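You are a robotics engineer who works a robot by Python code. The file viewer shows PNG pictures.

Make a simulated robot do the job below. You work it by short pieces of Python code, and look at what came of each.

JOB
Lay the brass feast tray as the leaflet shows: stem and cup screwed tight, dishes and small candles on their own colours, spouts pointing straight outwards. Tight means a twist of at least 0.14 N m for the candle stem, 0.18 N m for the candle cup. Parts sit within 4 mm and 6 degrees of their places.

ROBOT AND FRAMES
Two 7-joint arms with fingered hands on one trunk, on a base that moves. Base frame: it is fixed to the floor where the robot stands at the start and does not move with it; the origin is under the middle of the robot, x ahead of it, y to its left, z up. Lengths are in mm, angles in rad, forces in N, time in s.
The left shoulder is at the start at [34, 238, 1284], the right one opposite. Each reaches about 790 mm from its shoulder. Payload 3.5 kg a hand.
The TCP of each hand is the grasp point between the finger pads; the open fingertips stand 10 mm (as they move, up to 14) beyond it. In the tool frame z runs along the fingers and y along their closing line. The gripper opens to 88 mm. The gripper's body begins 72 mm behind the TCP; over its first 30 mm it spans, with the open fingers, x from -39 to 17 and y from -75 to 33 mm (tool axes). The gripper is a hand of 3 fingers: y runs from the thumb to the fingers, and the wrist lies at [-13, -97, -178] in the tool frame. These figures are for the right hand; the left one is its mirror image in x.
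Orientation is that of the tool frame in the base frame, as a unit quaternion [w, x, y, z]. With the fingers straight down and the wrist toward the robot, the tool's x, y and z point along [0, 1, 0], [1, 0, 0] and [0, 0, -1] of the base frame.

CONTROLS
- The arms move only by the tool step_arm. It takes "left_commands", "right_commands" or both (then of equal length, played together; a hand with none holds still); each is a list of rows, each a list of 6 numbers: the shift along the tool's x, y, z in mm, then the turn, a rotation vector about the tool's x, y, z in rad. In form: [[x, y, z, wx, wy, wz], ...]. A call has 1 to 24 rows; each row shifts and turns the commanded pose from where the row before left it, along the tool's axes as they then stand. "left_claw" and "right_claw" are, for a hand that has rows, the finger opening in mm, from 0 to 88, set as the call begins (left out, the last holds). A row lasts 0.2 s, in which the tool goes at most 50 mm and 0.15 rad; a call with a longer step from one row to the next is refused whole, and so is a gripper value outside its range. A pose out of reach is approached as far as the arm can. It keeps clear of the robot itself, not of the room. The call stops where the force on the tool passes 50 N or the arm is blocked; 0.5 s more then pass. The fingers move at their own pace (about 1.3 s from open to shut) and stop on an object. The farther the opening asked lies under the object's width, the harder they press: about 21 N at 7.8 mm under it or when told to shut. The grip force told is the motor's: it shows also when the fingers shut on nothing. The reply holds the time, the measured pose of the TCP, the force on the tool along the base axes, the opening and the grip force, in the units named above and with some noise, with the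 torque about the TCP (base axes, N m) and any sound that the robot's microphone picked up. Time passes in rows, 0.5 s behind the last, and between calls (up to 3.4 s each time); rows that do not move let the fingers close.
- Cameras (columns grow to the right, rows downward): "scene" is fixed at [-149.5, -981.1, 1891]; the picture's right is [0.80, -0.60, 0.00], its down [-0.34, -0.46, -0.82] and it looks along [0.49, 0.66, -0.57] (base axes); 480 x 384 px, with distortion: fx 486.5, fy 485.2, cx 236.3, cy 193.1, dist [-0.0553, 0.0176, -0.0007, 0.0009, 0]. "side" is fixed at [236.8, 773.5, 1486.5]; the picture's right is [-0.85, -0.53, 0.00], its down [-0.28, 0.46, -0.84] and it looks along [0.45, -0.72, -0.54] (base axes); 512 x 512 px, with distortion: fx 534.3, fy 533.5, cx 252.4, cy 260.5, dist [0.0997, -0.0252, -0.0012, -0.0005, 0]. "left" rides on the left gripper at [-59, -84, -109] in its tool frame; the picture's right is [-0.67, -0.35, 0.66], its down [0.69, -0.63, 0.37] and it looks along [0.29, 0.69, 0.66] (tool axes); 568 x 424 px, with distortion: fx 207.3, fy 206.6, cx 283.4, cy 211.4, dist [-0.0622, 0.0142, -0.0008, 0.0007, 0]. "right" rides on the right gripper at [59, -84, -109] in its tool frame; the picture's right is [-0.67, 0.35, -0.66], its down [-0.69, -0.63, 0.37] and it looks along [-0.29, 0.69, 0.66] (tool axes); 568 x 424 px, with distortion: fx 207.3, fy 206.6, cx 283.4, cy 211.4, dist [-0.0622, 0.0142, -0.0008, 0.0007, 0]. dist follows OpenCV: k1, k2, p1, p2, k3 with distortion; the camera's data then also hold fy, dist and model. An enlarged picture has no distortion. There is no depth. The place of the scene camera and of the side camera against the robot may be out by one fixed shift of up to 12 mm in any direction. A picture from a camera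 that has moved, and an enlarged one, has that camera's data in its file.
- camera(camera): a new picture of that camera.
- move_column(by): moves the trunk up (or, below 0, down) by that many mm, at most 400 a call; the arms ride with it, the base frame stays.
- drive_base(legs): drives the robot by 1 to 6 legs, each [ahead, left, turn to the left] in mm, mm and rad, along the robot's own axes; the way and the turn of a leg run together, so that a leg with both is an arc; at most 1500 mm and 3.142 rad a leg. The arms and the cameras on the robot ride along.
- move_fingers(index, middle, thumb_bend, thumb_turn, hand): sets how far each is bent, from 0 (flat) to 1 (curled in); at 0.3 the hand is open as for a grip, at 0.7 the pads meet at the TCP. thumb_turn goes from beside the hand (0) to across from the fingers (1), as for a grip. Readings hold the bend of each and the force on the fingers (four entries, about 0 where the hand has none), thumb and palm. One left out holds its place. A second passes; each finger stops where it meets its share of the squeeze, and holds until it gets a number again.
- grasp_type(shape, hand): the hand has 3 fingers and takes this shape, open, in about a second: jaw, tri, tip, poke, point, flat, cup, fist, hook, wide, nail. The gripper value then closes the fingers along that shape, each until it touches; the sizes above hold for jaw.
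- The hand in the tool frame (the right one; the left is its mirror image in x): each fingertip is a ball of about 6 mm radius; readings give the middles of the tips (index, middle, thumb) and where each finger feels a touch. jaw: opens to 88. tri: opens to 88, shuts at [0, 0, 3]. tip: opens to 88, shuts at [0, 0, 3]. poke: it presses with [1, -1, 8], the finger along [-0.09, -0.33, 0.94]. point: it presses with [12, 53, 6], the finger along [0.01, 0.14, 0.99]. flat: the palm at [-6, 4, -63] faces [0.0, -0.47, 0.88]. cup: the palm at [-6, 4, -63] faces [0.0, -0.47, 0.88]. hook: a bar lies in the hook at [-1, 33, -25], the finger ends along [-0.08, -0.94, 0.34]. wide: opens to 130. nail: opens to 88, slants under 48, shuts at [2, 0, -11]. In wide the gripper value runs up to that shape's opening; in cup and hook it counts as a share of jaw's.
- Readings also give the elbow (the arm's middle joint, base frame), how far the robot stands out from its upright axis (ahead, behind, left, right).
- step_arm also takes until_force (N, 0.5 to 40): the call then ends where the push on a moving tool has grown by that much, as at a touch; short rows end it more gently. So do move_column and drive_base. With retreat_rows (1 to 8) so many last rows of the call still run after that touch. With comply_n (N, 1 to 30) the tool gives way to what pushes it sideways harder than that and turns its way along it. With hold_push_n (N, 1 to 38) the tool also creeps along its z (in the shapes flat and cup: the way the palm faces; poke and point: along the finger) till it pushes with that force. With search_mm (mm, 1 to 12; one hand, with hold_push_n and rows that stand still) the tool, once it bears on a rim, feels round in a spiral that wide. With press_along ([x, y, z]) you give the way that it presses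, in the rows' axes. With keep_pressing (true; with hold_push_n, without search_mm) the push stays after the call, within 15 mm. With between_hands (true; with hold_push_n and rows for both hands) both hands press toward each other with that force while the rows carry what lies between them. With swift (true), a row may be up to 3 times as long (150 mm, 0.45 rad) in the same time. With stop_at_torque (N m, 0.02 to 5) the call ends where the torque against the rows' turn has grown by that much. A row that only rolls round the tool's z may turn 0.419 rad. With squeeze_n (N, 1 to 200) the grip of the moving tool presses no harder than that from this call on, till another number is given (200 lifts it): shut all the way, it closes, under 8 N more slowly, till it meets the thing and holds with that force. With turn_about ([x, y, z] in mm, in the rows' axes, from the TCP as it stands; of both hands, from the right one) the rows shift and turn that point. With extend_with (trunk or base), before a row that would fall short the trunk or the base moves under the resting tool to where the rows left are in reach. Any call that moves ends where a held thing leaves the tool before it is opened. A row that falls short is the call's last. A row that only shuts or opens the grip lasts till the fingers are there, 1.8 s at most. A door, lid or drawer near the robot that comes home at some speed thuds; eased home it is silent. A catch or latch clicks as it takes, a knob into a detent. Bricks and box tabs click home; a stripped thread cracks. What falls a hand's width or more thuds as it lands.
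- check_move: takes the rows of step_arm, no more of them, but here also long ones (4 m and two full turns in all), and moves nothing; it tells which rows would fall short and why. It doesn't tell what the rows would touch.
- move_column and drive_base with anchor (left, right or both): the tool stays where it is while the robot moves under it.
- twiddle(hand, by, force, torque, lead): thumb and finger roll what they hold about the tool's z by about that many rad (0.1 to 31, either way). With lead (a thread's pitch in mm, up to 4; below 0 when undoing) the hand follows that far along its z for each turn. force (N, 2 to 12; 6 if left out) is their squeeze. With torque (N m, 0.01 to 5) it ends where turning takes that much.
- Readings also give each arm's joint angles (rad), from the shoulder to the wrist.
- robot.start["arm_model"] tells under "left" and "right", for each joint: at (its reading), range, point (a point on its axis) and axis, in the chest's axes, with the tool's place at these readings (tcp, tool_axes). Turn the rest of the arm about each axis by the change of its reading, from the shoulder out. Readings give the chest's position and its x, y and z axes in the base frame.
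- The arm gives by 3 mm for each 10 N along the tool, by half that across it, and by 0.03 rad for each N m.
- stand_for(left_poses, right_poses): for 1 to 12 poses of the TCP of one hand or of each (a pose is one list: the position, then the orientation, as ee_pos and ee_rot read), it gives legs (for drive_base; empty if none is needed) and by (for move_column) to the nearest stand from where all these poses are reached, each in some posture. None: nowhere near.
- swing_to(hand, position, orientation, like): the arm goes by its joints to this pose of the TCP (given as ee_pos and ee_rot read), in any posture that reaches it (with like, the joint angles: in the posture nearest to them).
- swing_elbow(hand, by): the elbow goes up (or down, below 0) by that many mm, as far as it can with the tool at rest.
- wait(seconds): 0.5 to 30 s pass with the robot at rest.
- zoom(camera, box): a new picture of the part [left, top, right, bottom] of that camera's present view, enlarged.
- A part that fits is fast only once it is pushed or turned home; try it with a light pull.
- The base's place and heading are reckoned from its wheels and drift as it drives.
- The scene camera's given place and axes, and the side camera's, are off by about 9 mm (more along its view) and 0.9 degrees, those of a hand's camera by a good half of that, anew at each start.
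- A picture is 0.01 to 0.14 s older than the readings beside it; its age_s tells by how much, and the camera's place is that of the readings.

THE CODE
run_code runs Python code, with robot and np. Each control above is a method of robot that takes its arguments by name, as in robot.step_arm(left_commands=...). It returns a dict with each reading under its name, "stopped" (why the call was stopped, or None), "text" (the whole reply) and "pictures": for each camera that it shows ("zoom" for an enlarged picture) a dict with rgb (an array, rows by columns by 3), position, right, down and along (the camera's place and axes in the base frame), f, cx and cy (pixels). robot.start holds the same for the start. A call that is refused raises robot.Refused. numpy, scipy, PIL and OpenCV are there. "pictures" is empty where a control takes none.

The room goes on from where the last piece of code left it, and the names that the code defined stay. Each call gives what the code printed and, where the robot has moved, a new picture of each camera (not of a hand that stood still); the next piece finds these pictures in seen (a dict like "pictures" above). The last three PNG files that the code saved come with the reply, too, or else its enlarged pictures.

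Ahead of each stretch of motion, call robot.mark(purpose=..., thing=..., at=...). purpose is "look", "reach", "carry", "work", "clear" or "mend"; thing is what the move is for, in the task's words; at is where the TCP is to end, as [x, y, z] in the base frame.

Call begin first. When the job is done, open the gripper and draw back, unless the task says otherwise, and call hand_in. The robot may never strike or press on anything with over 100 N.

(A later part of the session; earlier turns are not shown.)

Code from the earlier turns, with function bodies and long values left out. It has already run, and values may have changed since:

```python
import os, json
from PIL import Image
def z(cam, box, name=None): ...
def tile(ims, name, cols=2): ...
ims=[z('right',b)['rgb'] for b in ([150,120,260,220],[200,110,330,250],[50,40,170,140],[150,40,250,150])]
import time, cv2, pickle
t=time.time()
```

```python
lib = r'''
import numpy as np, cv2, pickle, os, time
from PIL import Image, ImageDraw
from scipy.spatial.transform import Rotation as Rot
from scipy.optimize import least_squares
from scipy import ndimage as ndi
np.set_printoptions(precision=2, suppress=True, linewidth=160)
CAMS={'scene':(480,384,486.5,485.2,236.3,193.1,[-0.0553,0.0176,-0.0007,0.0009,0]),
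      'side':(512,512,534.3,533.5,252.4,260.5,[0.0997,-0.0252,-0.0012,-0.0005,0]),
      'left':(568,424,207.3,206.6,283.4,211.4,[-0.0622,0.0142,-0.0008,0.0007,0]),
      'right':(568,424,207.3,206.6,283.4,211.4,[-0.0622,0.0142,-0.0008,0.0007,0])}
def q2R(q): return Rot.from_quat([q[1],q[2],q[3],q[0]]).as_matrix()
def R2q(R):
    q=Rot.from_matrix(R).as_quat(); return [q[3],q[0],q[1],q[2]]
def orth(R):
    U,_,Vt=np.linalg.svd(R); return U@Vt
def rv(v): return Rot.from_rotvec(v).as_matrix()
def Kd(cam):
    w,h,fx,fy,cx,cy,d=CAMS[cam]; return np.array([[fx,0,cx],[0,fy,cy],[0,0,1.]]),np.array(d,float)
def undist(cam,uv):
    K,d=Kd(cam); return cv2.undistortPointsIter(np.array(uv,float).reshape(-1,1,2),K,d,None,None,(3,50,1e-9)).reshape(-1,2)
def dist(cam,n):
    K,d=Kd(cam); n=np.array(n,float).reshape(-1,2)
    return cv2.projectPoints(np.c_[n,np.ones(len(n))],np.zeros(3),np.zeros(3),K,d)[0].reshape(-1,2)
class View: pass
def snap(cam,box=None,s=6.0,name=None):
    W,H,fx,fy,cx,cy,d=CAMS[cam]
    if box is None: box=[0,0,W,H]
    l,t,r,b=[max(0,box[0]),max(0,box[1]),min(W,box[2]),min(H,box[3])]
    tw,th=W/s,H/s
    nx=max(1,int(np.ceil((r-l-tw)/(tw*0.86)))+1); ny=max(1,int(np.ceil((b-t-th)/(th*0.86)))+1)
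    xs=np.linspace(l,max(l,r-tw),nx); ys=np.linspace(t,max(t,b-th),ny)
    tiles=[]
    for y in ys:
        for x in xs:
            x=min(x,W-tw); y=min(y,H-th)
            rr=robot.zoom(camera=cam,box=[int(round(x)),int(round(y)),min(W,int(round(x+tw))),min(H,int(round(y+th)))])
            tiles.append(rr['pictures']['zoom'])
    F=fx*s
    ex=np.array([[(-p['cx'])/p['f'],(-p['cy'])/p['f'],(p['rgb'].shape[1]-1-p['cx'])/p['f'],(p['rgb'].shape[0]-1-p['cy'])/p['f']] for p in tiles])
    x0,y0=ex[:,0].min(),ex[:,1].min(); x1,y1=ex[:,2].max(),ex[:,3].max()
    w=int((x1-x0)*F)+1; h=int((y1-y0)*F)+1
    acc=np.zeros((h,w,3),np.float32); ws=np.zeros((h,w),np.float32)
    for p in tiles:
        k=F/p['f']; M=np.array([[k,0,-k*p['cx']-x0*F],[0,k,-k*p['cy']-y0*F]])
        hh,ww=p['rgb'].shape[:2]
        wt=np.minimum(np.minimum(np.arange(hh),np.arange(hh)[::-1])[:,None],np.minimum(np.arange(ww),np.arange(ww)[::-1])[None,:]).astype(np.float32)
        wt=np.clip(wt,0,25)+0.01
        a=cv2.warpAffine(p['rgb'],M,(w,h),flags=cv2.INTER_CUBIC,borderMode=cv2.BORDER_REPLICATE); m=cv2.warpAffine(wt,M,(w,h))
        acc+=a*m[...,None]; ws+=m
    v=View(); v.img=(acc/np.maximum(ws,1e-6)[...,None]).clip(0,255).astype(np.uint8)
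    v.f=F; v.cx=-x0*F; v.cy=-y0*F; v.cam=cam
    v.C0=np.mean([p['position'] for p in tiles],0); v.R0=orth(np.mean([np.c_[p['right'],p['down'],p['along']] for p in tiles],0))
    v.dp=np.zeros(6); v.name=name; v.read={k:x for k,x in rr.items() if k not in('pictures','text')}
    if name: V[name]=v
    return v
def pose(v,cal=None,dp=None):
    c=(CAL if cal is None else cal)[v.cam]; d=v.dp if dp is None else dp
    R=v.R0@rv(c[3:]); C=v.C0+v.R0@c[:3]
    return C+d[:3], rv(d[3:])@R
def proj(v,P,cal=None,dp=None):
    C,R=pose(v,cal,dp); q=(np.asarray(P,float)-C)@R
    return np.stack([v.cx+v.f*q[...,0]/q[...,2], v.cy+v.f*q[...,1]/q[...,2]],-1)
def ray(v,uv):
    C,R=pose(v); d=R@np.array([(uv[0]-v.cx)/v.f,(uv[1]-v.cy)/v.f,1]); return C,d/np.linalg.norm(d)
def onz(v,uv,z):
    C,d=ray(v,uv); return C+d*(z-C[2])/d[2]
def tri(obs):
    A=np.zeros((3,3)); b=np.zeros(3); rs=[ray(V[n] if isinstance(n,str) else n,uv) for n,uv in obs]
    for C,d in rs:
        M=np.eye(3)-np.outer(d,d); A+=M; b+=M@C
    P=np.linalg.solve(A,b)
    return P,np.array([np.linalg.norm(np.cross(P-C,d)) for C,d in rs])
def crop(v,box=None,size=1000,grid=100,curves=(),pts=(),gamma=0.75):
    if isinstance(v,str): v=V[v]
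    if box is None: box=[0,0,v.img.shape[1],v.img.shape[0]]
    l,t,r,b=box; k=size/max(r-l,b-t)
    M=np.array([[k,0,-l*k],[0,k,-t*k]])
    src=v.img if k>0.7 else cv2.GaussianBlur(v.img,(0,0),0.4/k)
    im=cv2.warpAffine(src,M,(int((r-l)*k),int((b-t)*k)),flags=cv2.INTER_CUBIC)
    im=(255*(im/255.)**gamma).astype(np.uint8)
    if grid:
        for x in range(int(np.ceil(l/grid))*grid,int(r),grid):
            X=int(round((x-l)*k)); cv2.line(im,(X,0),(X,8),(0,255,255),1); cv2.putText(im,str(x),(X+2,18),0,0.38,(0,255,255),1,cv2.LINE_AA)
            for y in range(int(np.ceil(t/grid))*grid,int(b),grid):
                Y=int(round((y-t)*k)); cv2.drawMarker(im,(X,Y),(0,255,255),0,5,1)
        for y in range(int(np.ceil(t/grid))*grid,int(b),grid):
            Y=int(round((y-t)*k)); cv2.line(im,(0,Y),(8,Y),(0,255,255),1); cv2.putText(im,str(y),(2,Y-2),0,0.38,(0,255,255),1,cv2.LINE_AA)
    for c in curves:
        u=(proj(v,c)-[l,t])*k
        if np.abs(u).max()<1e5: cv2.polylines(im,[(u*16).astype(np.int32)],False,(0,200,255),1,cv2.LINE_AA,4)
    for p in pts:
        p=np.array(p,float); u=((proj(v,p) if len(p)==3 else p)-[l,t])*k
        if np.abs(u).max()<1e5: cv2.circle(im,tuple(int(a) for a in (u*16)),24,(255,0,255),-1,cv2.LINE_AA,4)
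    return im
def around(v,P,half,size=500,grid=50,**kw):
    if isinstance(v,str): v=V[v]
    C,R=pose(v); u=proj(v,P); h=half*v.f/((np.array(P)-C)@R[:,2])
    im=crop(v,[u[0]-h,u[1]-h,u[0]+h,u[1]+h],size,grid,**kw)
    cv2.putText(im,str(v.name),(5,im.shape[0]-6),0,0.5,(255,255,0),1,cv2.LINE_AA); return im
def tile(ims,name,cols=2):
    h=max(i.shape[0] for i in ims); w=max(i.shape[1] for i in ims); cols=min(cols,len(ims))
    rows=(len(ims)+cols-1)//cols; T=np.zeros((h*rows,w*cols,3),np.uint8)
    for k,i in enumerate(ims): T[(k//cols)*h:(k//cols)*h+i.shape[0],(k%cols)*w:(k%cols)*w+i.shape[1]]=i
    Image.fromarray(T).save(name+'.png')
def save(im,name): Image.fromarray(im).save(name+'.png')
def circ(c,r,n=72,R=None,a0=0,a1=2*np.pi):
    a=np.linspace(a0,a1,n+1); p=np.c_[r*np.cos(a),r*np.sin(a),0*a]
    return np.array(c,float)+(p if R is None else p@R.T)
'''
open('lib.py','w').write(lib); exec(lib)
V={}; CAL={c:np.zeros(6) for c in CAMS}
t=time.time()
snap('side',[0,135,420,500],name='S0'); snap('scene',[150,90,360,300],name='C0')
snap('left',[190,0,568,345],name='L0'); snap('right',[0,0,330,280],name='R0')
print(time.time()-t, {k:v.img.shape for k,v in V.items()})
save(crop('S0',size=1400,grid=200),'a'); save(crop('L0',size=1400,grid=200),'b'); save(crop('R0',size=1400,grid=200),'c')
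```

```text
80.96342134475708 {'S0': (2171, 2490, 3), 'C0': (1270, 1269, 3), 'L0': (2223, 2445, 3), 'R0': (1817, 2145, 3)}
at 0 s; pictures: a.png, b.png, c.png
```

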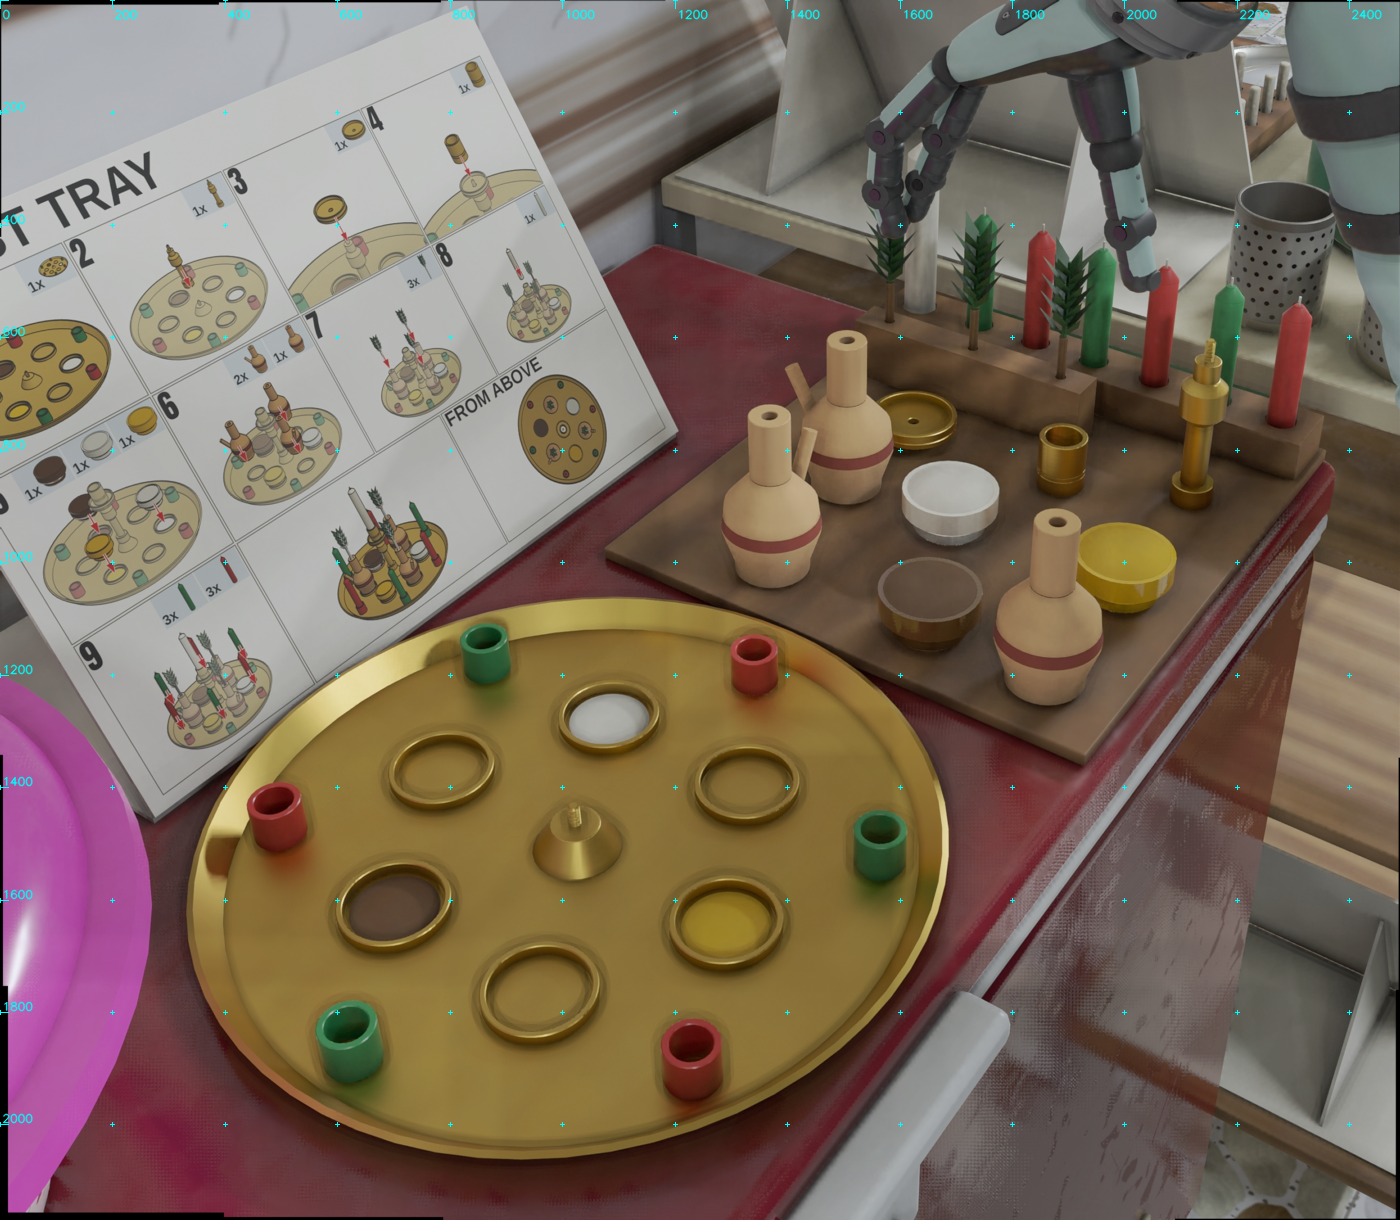

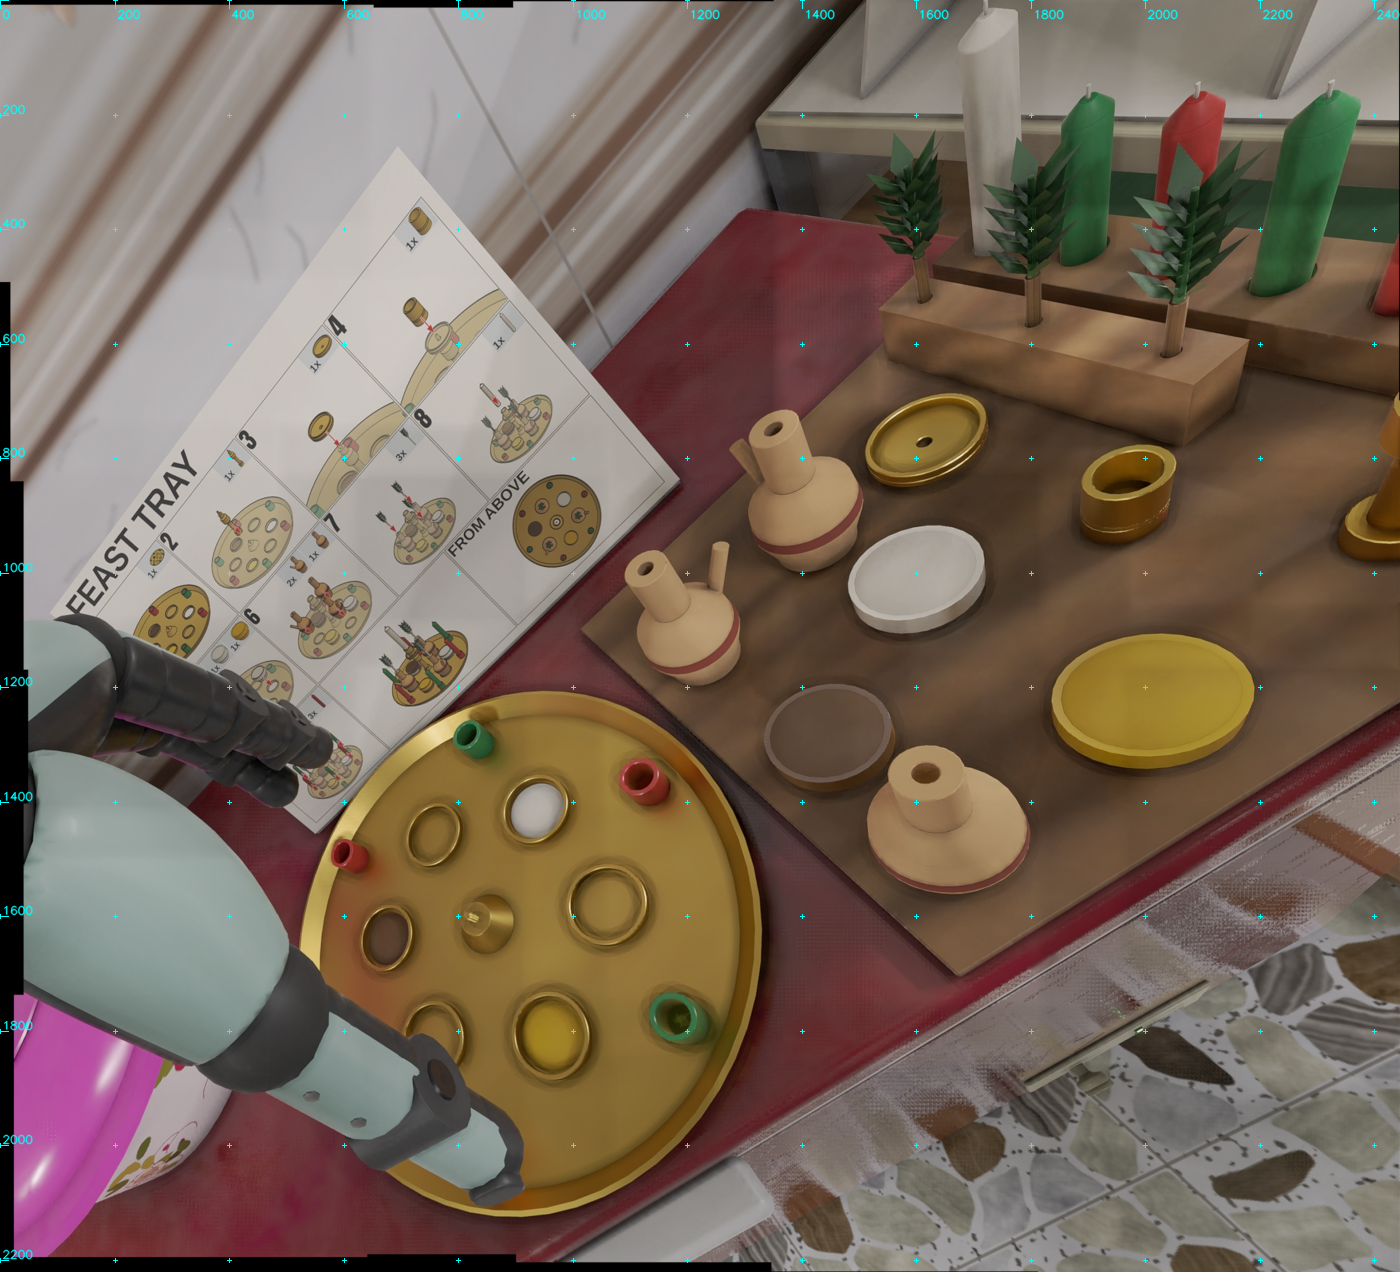

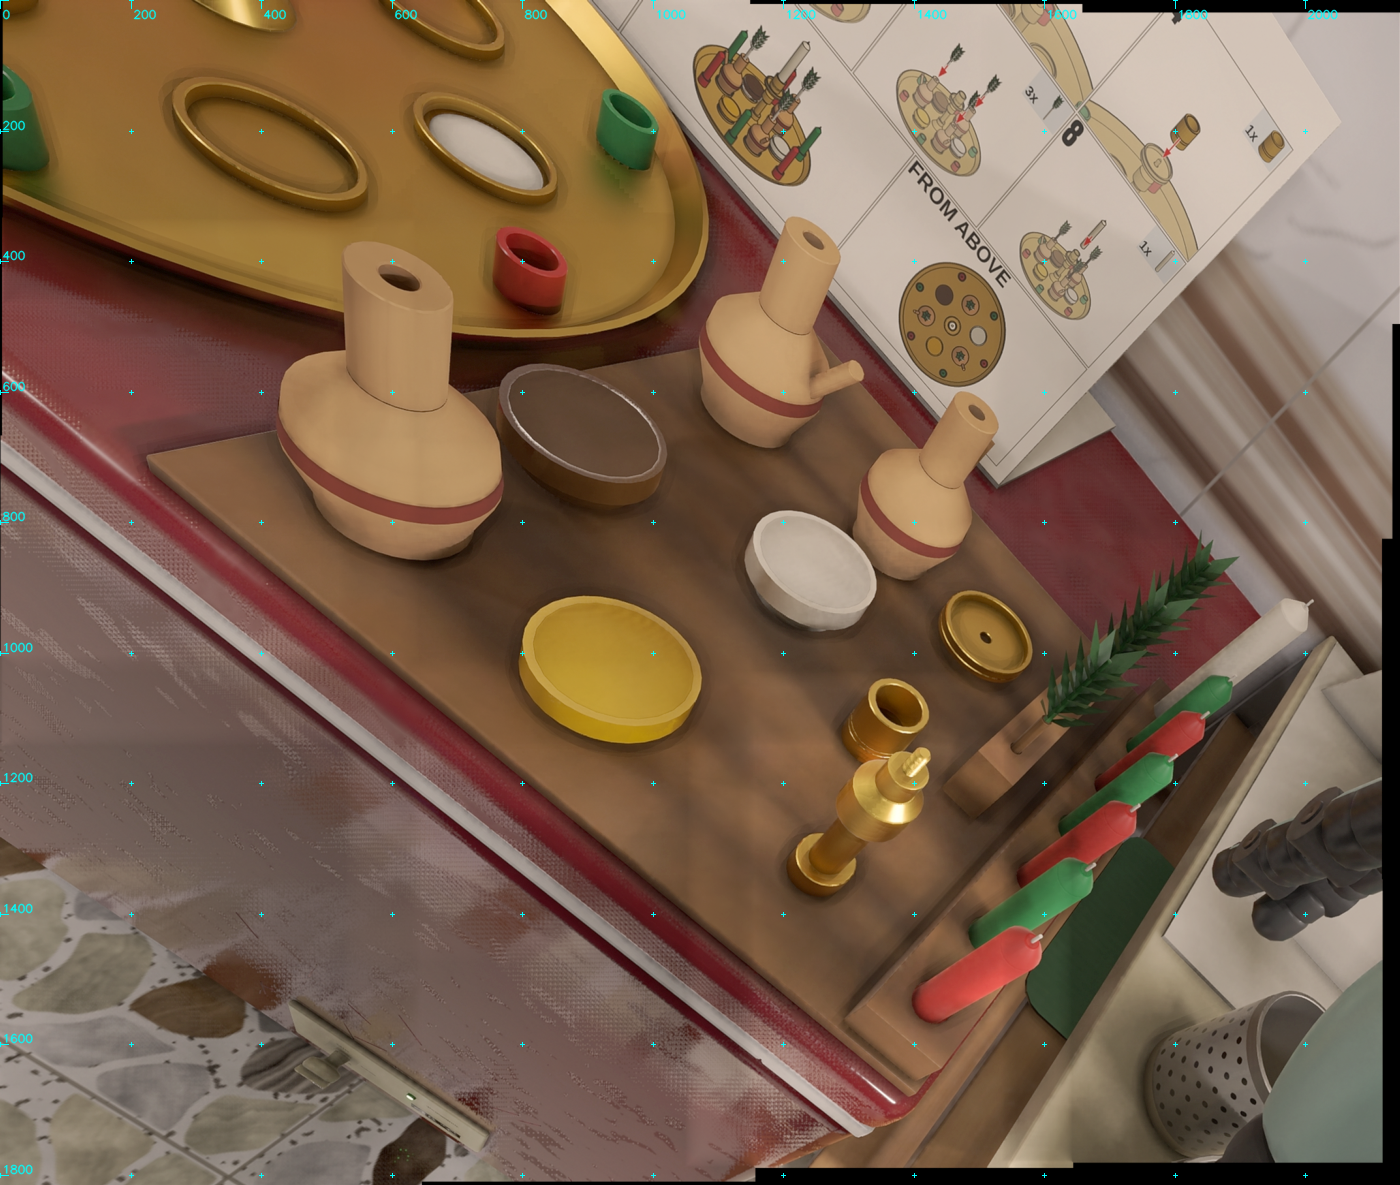

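```python
kS=2490/1400; kL=2445/1400; kR=2145/1400
def S(x,y): return ('S0',(x*kS,y*kS))
def L(x,y): return ('L0',(x*kL,y*kL))
def Rr(x,y): return ('R0',(x*kR,y*kR))
pts={'jugA':[S(770,415),L(646,569),Rr(813,240)],
'jugB':[S(847,340),L(774,429),Rr(976,411)],
'jugP':[S(1058,521),L(926,773),Rr(399,278)],
'pan':[S(913,421),L(924,441),Rr(986,637)],
'cup':[S(1064,437),L(1128,472),Rr(898,706)],
'stemtop':[S(1211,341),Rr(924,754)],
'dW':[S(950,490),L(917,571),Rr(814,560)],
'dB':[S(930,590),L(829,733),Rr(583,423)],
'dY':[S(1125,558),L(1153,692),Rr(612,662)],
'sockR1':[S(755,651),L(640,777),Rr(532,252)],
'sockG1':[S(484,639),L(470,736),Rr(628,113)],
'sockG2':[S(881,829),L(675,1015)],
'sockR2':[S(274,801),L(345,853)],
'stud':[S(574,807),L(470,916)],
'ringW':[S(609,714),L(536,809),Rr(486,144)],
'c1':[S(1300,298),Rr(1041,936)],'c2':[S(1230,279),Rr(1093,866)],'c3':[S(1167,261),Rr(1138,806)],
'c4':[S(1104,243),L(1331,82),Rr(1175,757)],'c5':[S(1044,226),L(1198,83),Rr(1208,713)],'c6':[S(986,208),L(1088,85),Rr(1234,677)],
'big':[L(986,2),Rr(1311,602)],
'sp1':[S(1062,376),L(1172,352),Rr(1016,749)],'sp2':[S(973,348),L(1033,323)],'sp3':[S(890,320),L(925,299)],
'bc1':[S(1085,757),L(960,973),Rr(148,456)],'bc2':[S(606,551),L(582,629)],
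'lf1':[S(678,431),L(680,482),Rr(999,484)],'lf2':[S(155,817),L(316,832)],'lf3':[L(398,147),Rr(1341,122)],
}
P0={}
for k,o in pts.items():
    P,e=tri(o); P0[k]=P; print(k,P,e)
save(crop('C0',size=1300,grid=100),'a')
```

```text
jugA [716.73  79.37 949.31] [4.46 6.63 5.84]
jugB [723.49 -11.45 950.13] [5.41 7.34 5.76]
jugP [541.7   82.48 947.01] [6.34 8.82 4.25]
pan [717.43 -81.17 859.05] [5.5  8.69 5.22]
cup [614.64 -84.46 880.64] [6.72 9.66 4.33]
stemtop [ 533.46 -115.01  960.86] [0.36 0.36]
dW [650.63  -9.71 872.96] [4.45 7.43 4.35]
dB [614.17  78.55 871.21] [4.16 7.2  4.27]
dY [538.77  -8.47 869.03] [6.47 8.76 2.81]
sockR1 [674.13 161.63 860.61] [3.37 6.79 4.52]
sockG1 [800.53 231.13 860.1 ] [2.64 4.17 5.9 ]
sockG2 [552.45 237.15 862.41] [5.7 5.7]
sockR2 [808.29 375.38 860.51] [0.94 0.94]
stud [679.06 306.36 867.5 ] [2.68 2.68]
ringW [719.99 228.68 844.45] [1.88 5.38 4.99]
c1 [ 505.59 -183.55  966.51] [0.61 0.61]
c2 [ 549.28 -185.15  964.56] [1.39 1.39]
c3 [ 591.14 -186.05  964.57] [1.83 1.83]
c4 [ 642.46 -186.94  959.7 ] [ 8.05 10.1   5.1 ]
c5 [ 684.86 -187.31  960.59] [7.71 9.75 5.27]
c6 [ 727.06 -187.76  961.16] [8.12 9.81 6.7 ]
big [ 792.07 -194.41  986.8 ] [2.67 2.67]
sp1 [ 641.45 -135.18  888.83] [ 7.25 10.15  4.6 ]
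sp2 [ 688.76 -108.87  914.77] [3.83 3.83]
sp3 [ 749.25 -111.    915.04] [2.15 2.15]
bc1 [499.81 122.52 840.2 ] [6.74 8.74 2.49]
bc2 [806.54 120.28 853.03] [2.82 2.82]
lf1 [849.57  -8.38 844.63] [4.73 6.69 5.75]
lf2 [867.75 402.37 842.19] [1.71 1.71]
lf3 [1011.4   -10.93 1091.56] [2.88 2.88]
at 0 s; pictures: a.png
```

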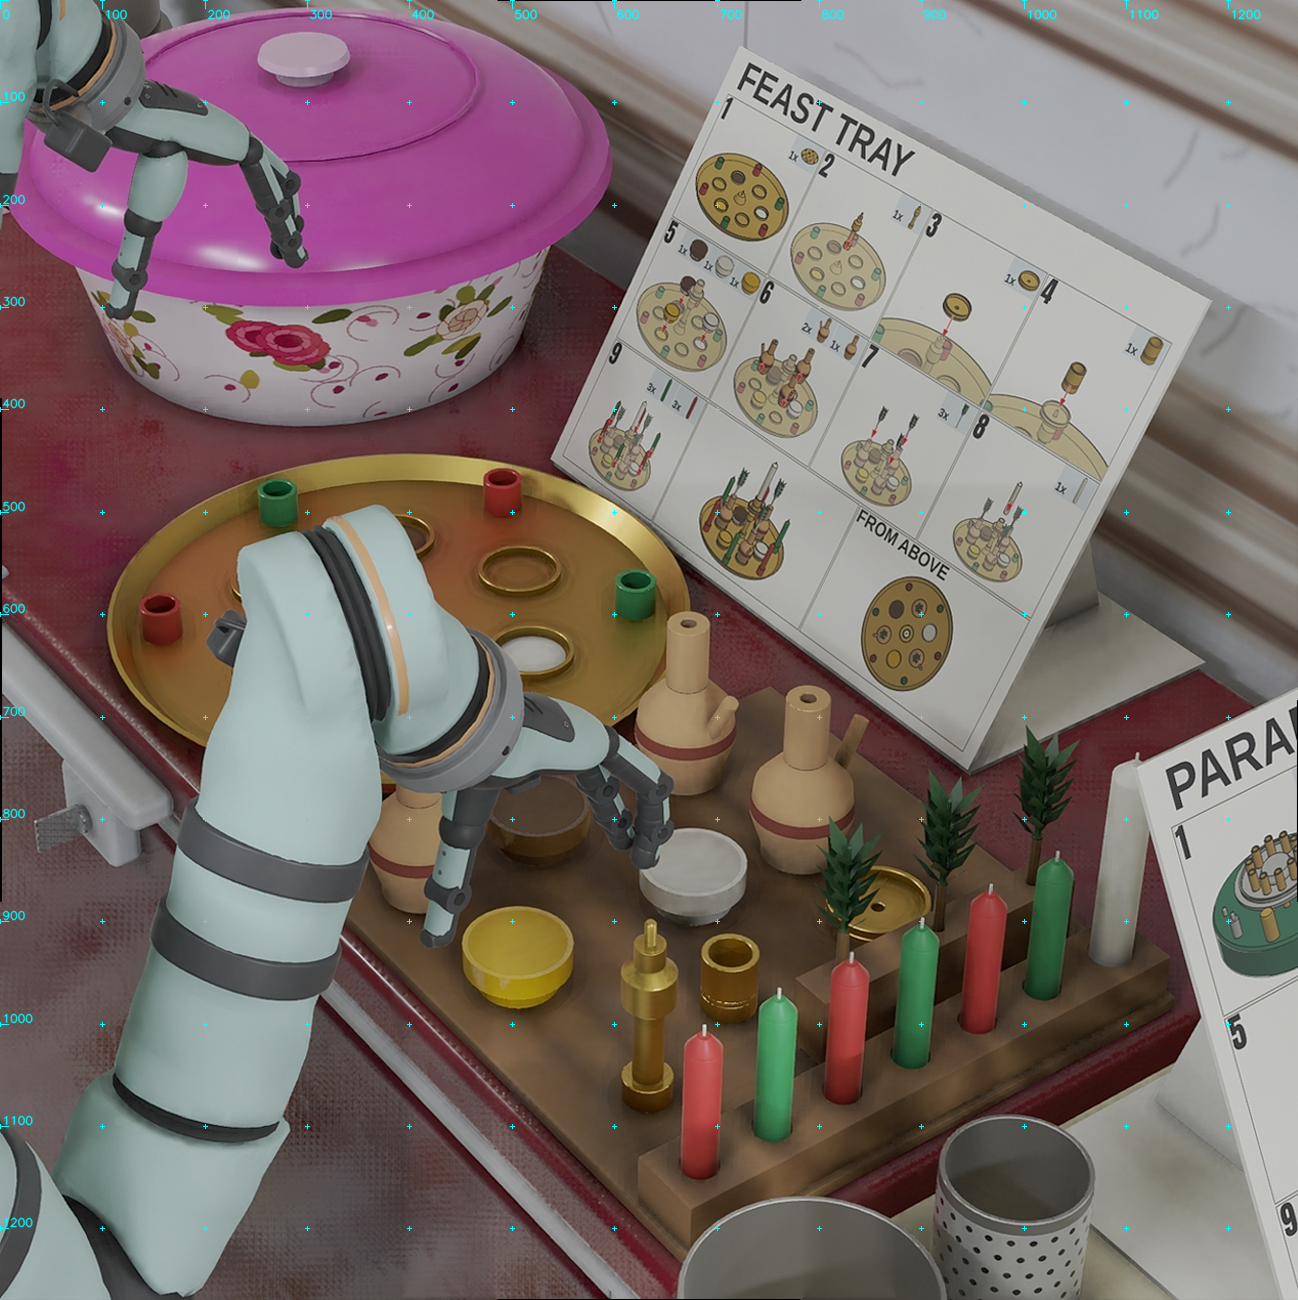

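```python
kC=1270/1300
def C_(x,y): return ('C0',(x*kC,y*kC))
add={'jugA':C_(689,623),'jugB':C_(808,698),'pan':C_(878,907),'cup':C_(730,953),'stemtop':C_(650,922),'dW':C_(694,863),'dY':C_(518,946),
'sockG1':C_(636,582),'sockR2':C_(503,479),'c1':C_(704,1026),'c2':C_(779,989),'c3':C_(851,953),'c4':C_(922,919),'c5':C_(991,885),'c6':C_(1057,852),'big':C_(1137,753),
'lf1':C_(968,768),'lf2':C_(551,459),'lf3':C_(1212,301)}
for k,o in add.items(): pts[k].append(o)
pts['sockG3']=[S(346,1021),C_(277,490)]; pts['sockR3']=[S(692,1041),C_(159,606)]
pts['ringP']=[S(441,766),L(434,834),C_(519,567)]
pts['ringY']=[S(726,920),L(551,1034)]; pts['ringB']=[S(394,903),L(387,937)]; pts['ringS1']=[S(747,781),L(608,903),Rr(269,138)]
lib2=r'''
def bundle(OBS,P,extra=None,xnames=None,sig=1.0,verbose=True,loss='soft_l1',fixcal=()):
    # OBS: {name:{view:(u,v[,sigma])}}
    names=[n for n in OBS if len(OBS[n])>=1]; views=sorted({v for n in names for v in OBS[n]}); cams=list(CAMS)
    xn=list(xnames or {}); 
    x0=np.r_[np.concatenate([CAL[c] for c in cams]),np.concatenate([V[v].dp for v in views]),np.concatenate([P[n] for n in names]),[xnames[k] for k in xn]]
    byv={v:([i for i,n in enumerate(names) if v in OBS[n]],np.array([OBS[n][v][:2] for n in names if v in OBS[n]]),np.array([OBS[n][v][2] if len(OBS[n][v])>2 else sig for n in names if v in OBS[n]])) for v in views}
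    o1=24; o2=o1+6*len(views); o3=o2+3*len(names)
    def un(x): return {c:x[6*i:6*i+6] for i,c in enumerate(cams)},x[o1:o2].reshape(-1,6),x[o2:o3].reshape(-1,3),dict(zip(xn,x[o3:]))
    Pin=np.array([P[n] for n in names])
    def res(x):
        cal,dp,Q,X=un(x); r=[]
        for j,v in enumerate(views):
            i,uv,s=byv[v]; e=((proj(V[v],Q[i],cal,dp[j])-uv)/s[:,None]).ravel()
            r.append(np.sign(e)*np.sqrt(2*4*(np.sqrt(1+e*e/4)-1)))
            sp=getattr(V[v],'sp',None)
            if sp is None: sp=[0.3]*3+[0.0015]*3 if V[v].cam in('left','right') else [0.02]*3+[0.00003]*3
            r.append(dp[j]/np.array(sp))
        for c in cams:
            r.append(cal[c]/np.array([3.5]*3+[0.006]*3 if c in('left','right') else [9]*3+[0.011]*3))
        r.append(((Q-Pin)/100).ravel())
        if extra: r.append(np.array(extra(dict(zip(names,Q)),X,cal),float))
        return np.concatenate(r)
    sc=np.r_[np.tile([1,1,1,.002,.002,.002],4+len(views)),np.ones(len(x0)-o2)]
    s=least_squares(res,x0,x_scale=sc,method='trf',max_nfev=40)
    cal,dp,Q,X=un(s.x)
    for c in cams: CAL[c]=cal[c].copy()
    for j,v in enumerate(views): V[v].dp=dp[j].copy()
    for n,q in zip(names,Q): P[n]=q.copy()
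    if xnames: xnames.update(X)
    cov=np.linalg.pinv(s.jac.T@s.jac); sd=np.sqrt(np.diag(cov))
    if verbose:
        print('cost',round(s.cost,1),'n',len(s.fun))
        for i,c in enumerate(cams): print(c,CAL[c][:3],CAL[c][3:]*1000,'sd',sd[6*i:6*i+3],sd[6*i+3:6*i+6]*1000)
        for j,v in enumerate(views):
            i,uv,sg=byv[v]; e=np.linalg.norm(proj(V[v],Q[i])-uv,axis=1)
            print(v,len(i),'rms',round(float(np.sqrt((e**2).mean())),2),'dp',dp[j][:3],dp[j][3:]*1000,[(names[i[k]],round(float(e[k]),1)) for k in np.where(e>3*sg)[0]])
    return {n:sd[o2+3*i:o2+3*i+3] for i,n in enumerate(names)}
'''
open('lib2.py','w').write(lib2); exec(lib2)
OBS={k:{v:uv for v,uv in o} for k,o in pts.items()}
P={k:tri(o)[0] for k,o in pts.items()}
def extra0(Q,X,cal):
    r=[]
    for g in (['jugA','jugB','jugP'],['dW','dB','dY'],['sockR1','sockR2','sockR3','sockG1','sockG2','sockG3'],['c1','c2','c3','c4','c5','c6'],['ringW','ringP','ringY','ringB','ringS1']):
        zz=np.array([Q[n][2] for n in g]); r+=list((zz-zz.mean())/0.2)
    return r
sd=bundle(OBS,P,extra0,sig=2.0)
for k in P: print(k,P[k],sd[k])
```

```text
cost 49.0 n 399
scene [3.25 3.22 3.38] [-6.2  -9.75 -1.24] sd [5.09 4.59 7.44] [2.53 3.2  3.05]
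side [-8.95  5.32  2.62] [-5.48 -5.74 -5.34] sd [4.27 3.78 5.09] [2.7  3.64 2.53]
left [ 0.09  1.24 -3.01] [-3.56  1.16  2.3 ] sd [2.52 2.46 2.44] [3.18 3.16 3.2 ]
right [ 1.29 -0.49  0.45] [-4.36  4.88  2.05] sd [2.4  2.51 2.43] [3.11 3.04 3.06]
C0 22 rms 1.29 dp [ 0. -0. -0.] [-0.  0.  0.] []
L0 30 rms 2.21 dp [-0.02 -0.    0.01] [0.13 0.24 0.02] []
R0 24 rms 1.8 dp [ 0.01 -0.    0.01] [-0.2  -0.06 -0.37] []
S0 34 rms 2.04 dp [ 0.  0. -0.] [0. 0. 0.] [('dY', 8.0)]
jugA [730.36  81.05 936.02] [3.3  2.78 3.09]
jugB [738.12 -12.93 936.05] [3.32 2.76 3.09]
jugP [549.11  85.1  935.93] [2.67 2.57 3.08]
pan [732.36 -85.28 841.37] [3.41 2.88 3.52]
cup [625.73 -87.82 864.81] [2.99 2.72 3.39]
stemtop [ 549.36 -116.57  943.82] [2.76 2.62 3.09]
dW [662.27 -10.98 857.11] [3.1  2.72 3.38]
dB [623.53  80.76 857.12] [2.95 2.71 3.38]
dY [545.54  -8.6  857.04] [2.73 2.59 3.38]
sockR1 [685.03 165.84 846.3 ] [3.21 2.91 3.51]
sockG1 [814.58 236.87 846.24] [3.82 3.26 3.51]
sockG2 [558.59 242.4  846.33] [2.85 2.99 3.51]
sockR2 [818.82 385.   846.28] [4.   3.69 3.52]
stud [687.92 314.11 852.17] [3.38 3.33 3.6 ]
ringW [731.48 234.57 830.46] [3.45 3.15 3.56]
c1 [ 522.91 -191.63  945.73] [2.72 2.76 3.06]
c2 [ 567.3  -192.39  945.65] [2.85 2.8  3.06]
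c3 [ 611.21 -193.4   945.71] [2.99 2.85 3.06]
c4 [ 655.5  -194.47  945.66] [3.1  2.89 3.06]
c5 [ 699.92 -195.75  945.73] [3.26 2.95 3.06]
c6 [ 744.11 -196.57  945.74] [3.45 3.01 3.07]
big [ 792.1  -197.57  986.04] [3.62 3.07 3.01]
sp1 [ 654.5  -140.88  871.77] [3.15 2.87 3.43]
sp2 [ 718.82 -140.15  873.6 ] [3.62 3.32 3.81]
sp3 [ 783.96 -141.88  874.08] [3.98 3.43 3.82]
bc1 [505.49 126.07 827.89] [2.68 2.69 3.53]
bc2 [826.51 118.97 827.53] [4.   3.19 3.85]
lf1 [868.6  -10.4  826.74] [4.02 3.08 3.63]
lf2 [878.85 412.4  826.6 ] [4.35 3.91 3.78]
lf3 [1020.09  -14.62 1089.06] [4.69 3.25 2.85]
sockG3 [693.4  461.01 846.32] [3.6  3.81 3.52]
sockR3 [562.35 389.95 846.32] [3.05 3.44 3.52]
ringP [779.54 312.   830.5 ] [3.75 3.42 3.57]
ringY [597.5  316.63 830.47] [3.04 3.25 3.56]
ringB [735.33 391.92 830.47] [3.65 3.63 3.57]
ringS1 [640.47 236.9  830.52] [3.11 3.04 3.56]
at 0 s; pictures: none, as the robot has not moved
```

```python
lib3=r'''
def sample(v,Pw,gamma=0.75):
    uv=proj(v,Pw).astype(np.float32)
    im=cv2.remap(v.img,uv[...,0],uv[...,1],cv2.INTER_CUBIC)
    return (255*(im/255.)**gamma).astype(np.uint8)
def elev(v,xy,z0,z1,half,k=6,step=10,curves=(),az=None,gamma=0.7):
    if isinstance(v,str): v=V[v]
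    C,R=pose(v); d=np.array(xy[:2])-C[:2]; d/=np.linalg.norm(d)
    if az is not None: d=np.array([np.cos(az),np.sin(az)])
    e=np.array([d[1],-d[0],0]); o=np.array([xy[0],xy[1],0.])
    a=np.arange(-half,half,1/k); zz=np.arange(z1,z0,-1/k)
    im=sample(v,o+a[None,:,None]*e+zz[:,None,None]*np.array([0,0,1.]),gamma).copy()
    for z_ in range(int(np.ceil(z0/step))*step,int(z1),step):
        Y=int(round((z1-z_)*k)); cv2.putText(im,str(z_),(0,Y-2),0,0.35,(0,255,255),1,cv2.LINE_AA); cv2.line(im,(0,Y),(20,Y),(0,255,255),1)
        for a_ in range(-int(half//step)*step,int(half)+1,step): cv2.drawMarker(im,(int(round((a_+half)*k)),Y),(0,255,255),0,5 if a_ else 9,1)
    n=np.r_[d,0]
    for c in curves:
        t=((o-C)@n)/((c-C)@n); q=C+(c-C)*t[:,None]
        u=np.c_[((q-o)@e+half)*k,(z1-q[:,2])*k]
        cv2.polylines(im,[(u*16).astype(np.int32)],False,(255,0,255),1,cv2.LINE_AA,4)
    cv2.putText(im,'%s el%.0f'%(v.name,np.degrees(np.arctan2(C[2]-(z0+z1)/2,np.linalg.norm(o[:2]-C[:2])))),(30,12),0,0.45,(255,255,0),1,cv2.LINE_AA)
    return im
def top(v,c,half,k=6,step=10,curves=(),gamma=0.7):
    # picture on the level plane through c: up = +x, left = +y
    if isinstance(v,str): v=V[v]
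    c=np.array(c,float); a=np.arange(half,-half,-1/k)
    im=sample(v,c+a[:,None,None]*np.array([1.,0,0])+a[None,:,None]*np.array([0,1.,0]),gamma).copy()
    if step:
      for x in range(int(np.ceil((c[0]-half)/step))*step,int(c[0]+half),step):
        Y=int(round((c[0]+half-x)*k)); cv2.putText(im,str(x),(0,Y-2),0,0.35,(0,255,255),1,cv2.LINE_AA)
        for y in range(int(np.ceil((c[1]-half)/step))*step,int(c[1]+half),step):
            X=int(round((c[1]+half-y)*k)); cv2.drawMarker(im,(X,Y),(0,255,255),0,5,1); cv2.putText(im,str(y),(X-10,im.shape[0]-3),0,0.35,(0,255,255),1,cv2.LINE_AA)
    C,R=pose(v)
    for cu in curves:
        t=(c[2]-C[2])/(cu[:,2]-C[2]); q=C+(cu-C)*t[:,None]
        u=np.c_[(c[1]+half-q[:,1])*k,(c[0]+half-q[:,0])*k]
        cv2.polylines(im,[(u*16).astype(np.int32)],False,(255,0,255),1,cv2.LINE_AA,4)
    cv2.putText(im,str(v.name),(30,12),0,0.45,(255,255,0),1,cv2.LINE_AA)
    return im
'''
open('lib3.py','w').write(lib3); exec(lib3)
tile([elev(v,P['stemtop'],810,955,25,k=6) for v in('S0','C0','R0')]+[elev(v,P['stud'],810,875,25,k=6) for v in('S0',)],'a',4)
tile([elev(v,P['cup'],805,885,30,k=6) for v in('S0','C0','R0')]+[elev(v,P['pan'],805,875,35,k=6) for v in('S0','C0','R0')],'b',3)
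tile([elev(v,P[n],800,955,55,k=4.5) for v,n in(('S0','jugA'),('S0','jugB'),('C0','jugB'))]+[elev(v,P[n],800,890,45,k=5) for v,n in(('S0','dW'),('C0','dY'),('C0','dW'))],'c',3)
```

```text
at 0 s; pictures: a.png, b.png, c.png
```

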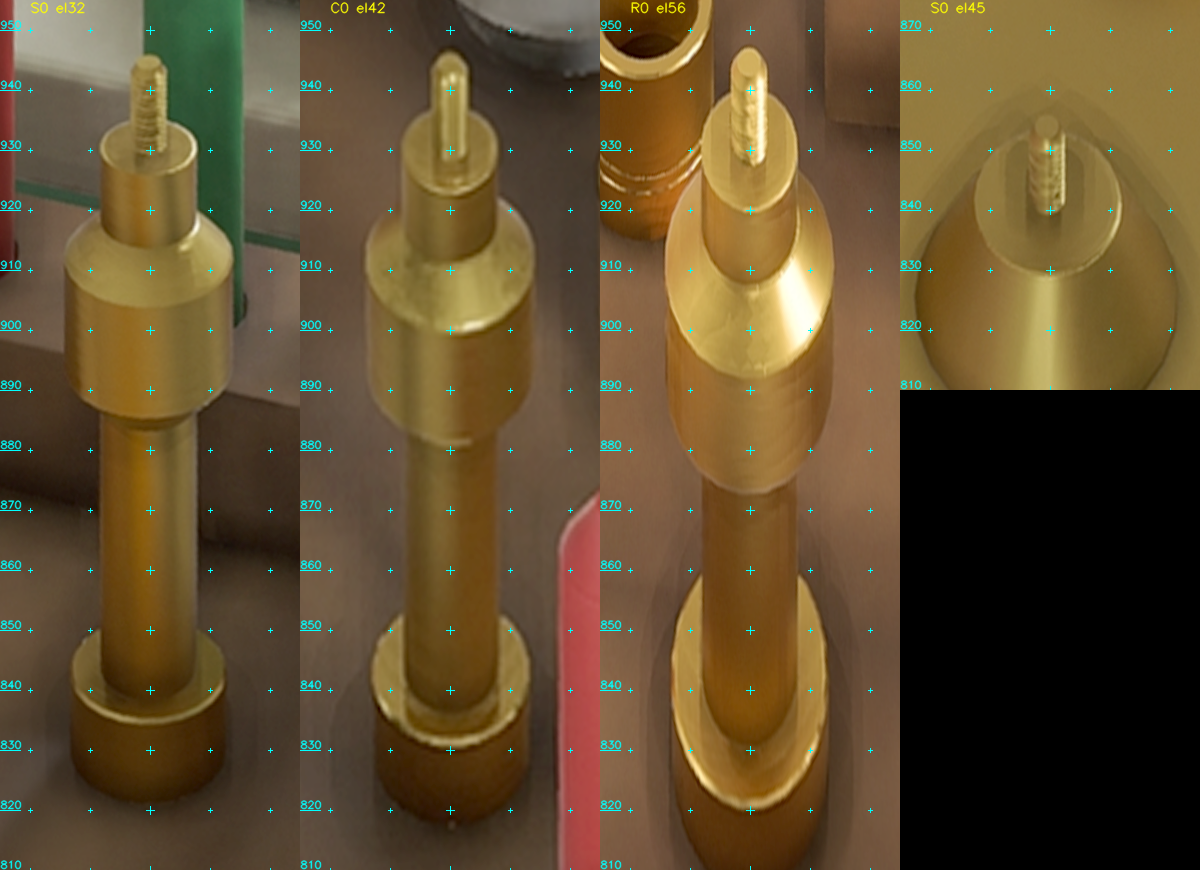

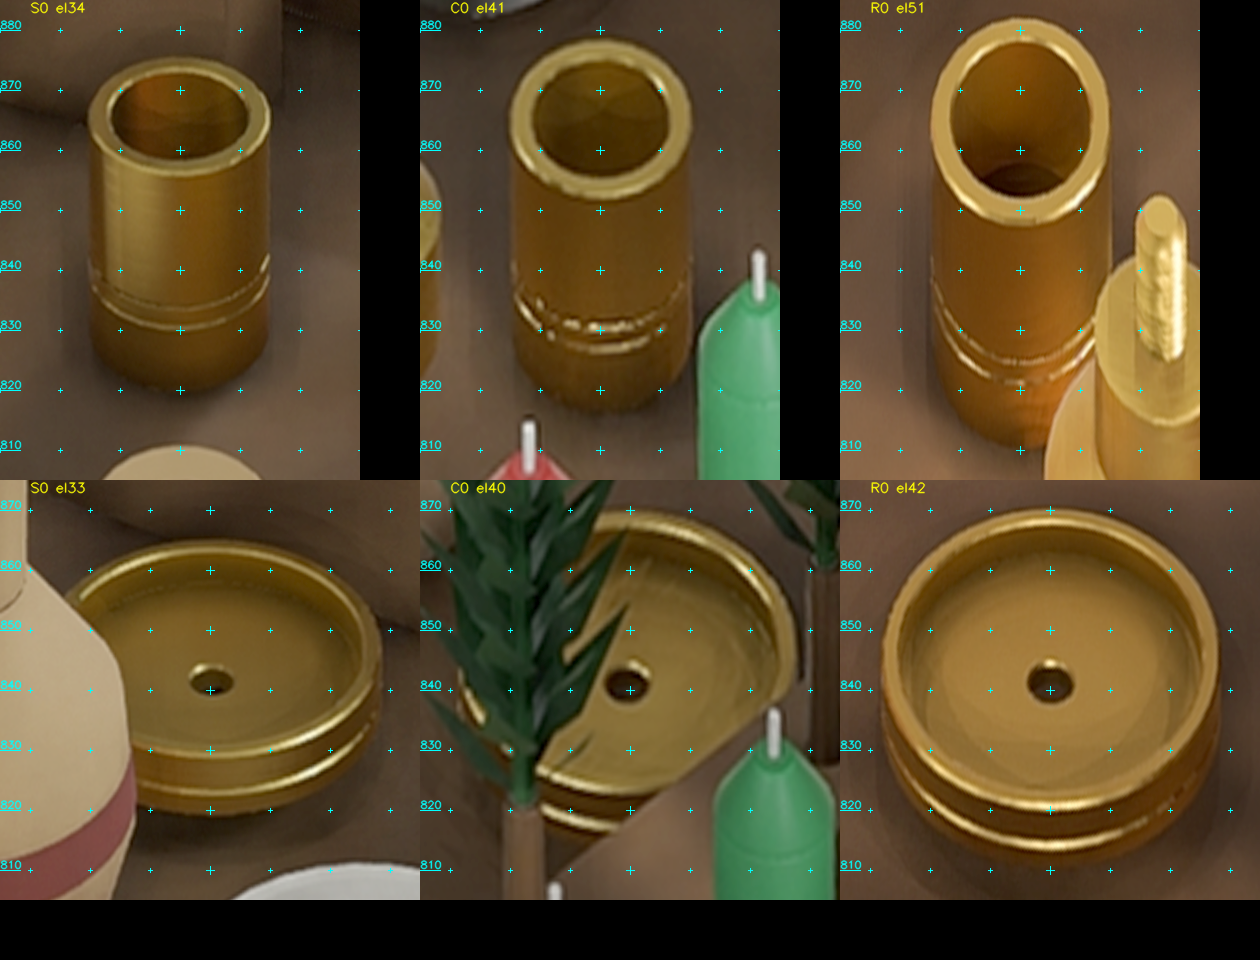

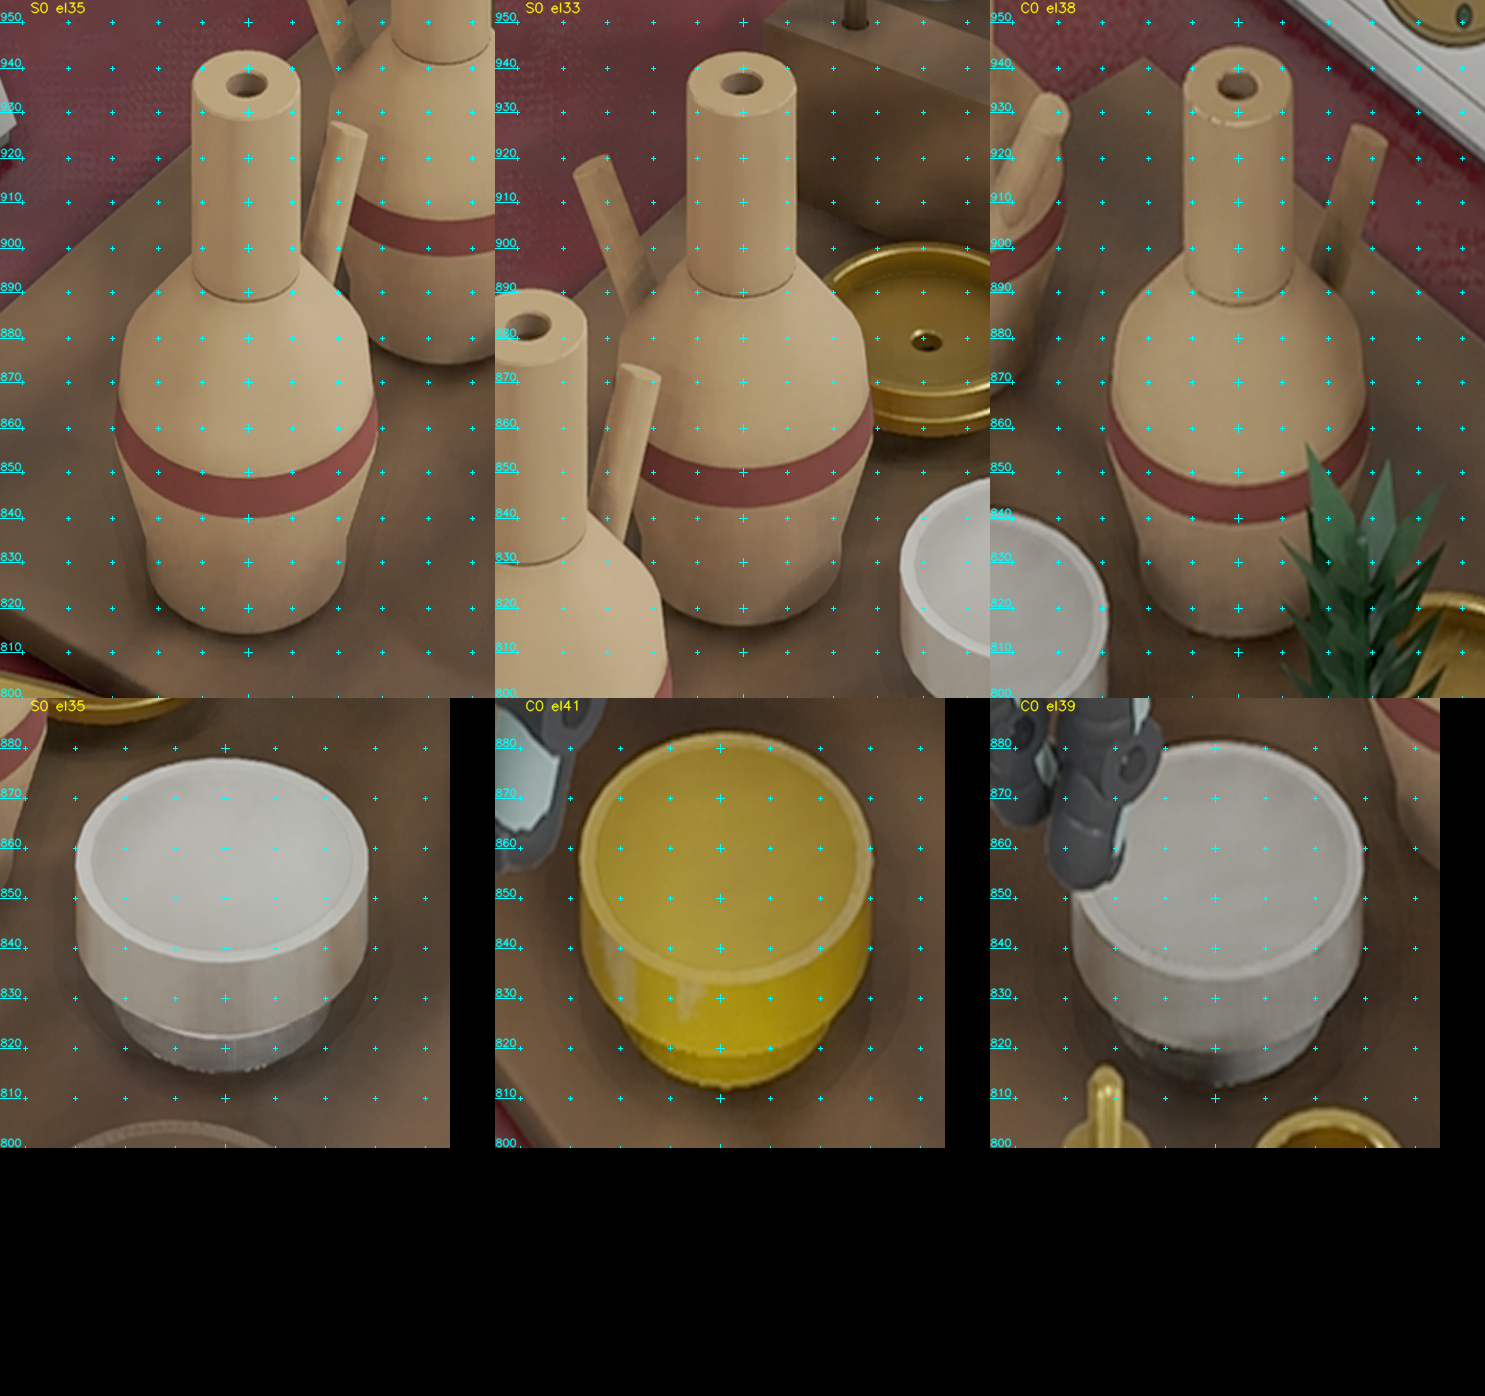

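```python
tile([elev(v,P[n],810,995,22,k=5) for v,n in(('C0','c1'),('S0','c1'),('C0','big'),('S0','sp1'),('C0','sp3'),('L0','sp1'),('S0','sp2'))],'a',7)
tile([elev(v,P[n],800,870,35,k=7) for v,n in(('S0','sockR3'),('S0','sockG2'),('C0','sockG1'),('S0','ringY'),('S0','ringS1'),('R0','ringW'))],'b',3)
tile([top(v,[688.5,313.5,830.5],200,k=1.8,step=50) for v in('S0','L0')]+[top(v,[670,-50,829.5],200,k=1.8,step=50) for v in('S0','C0')],'c',2)
```

```text
at 0 s; pictures: a.png, b.png, c.png
```

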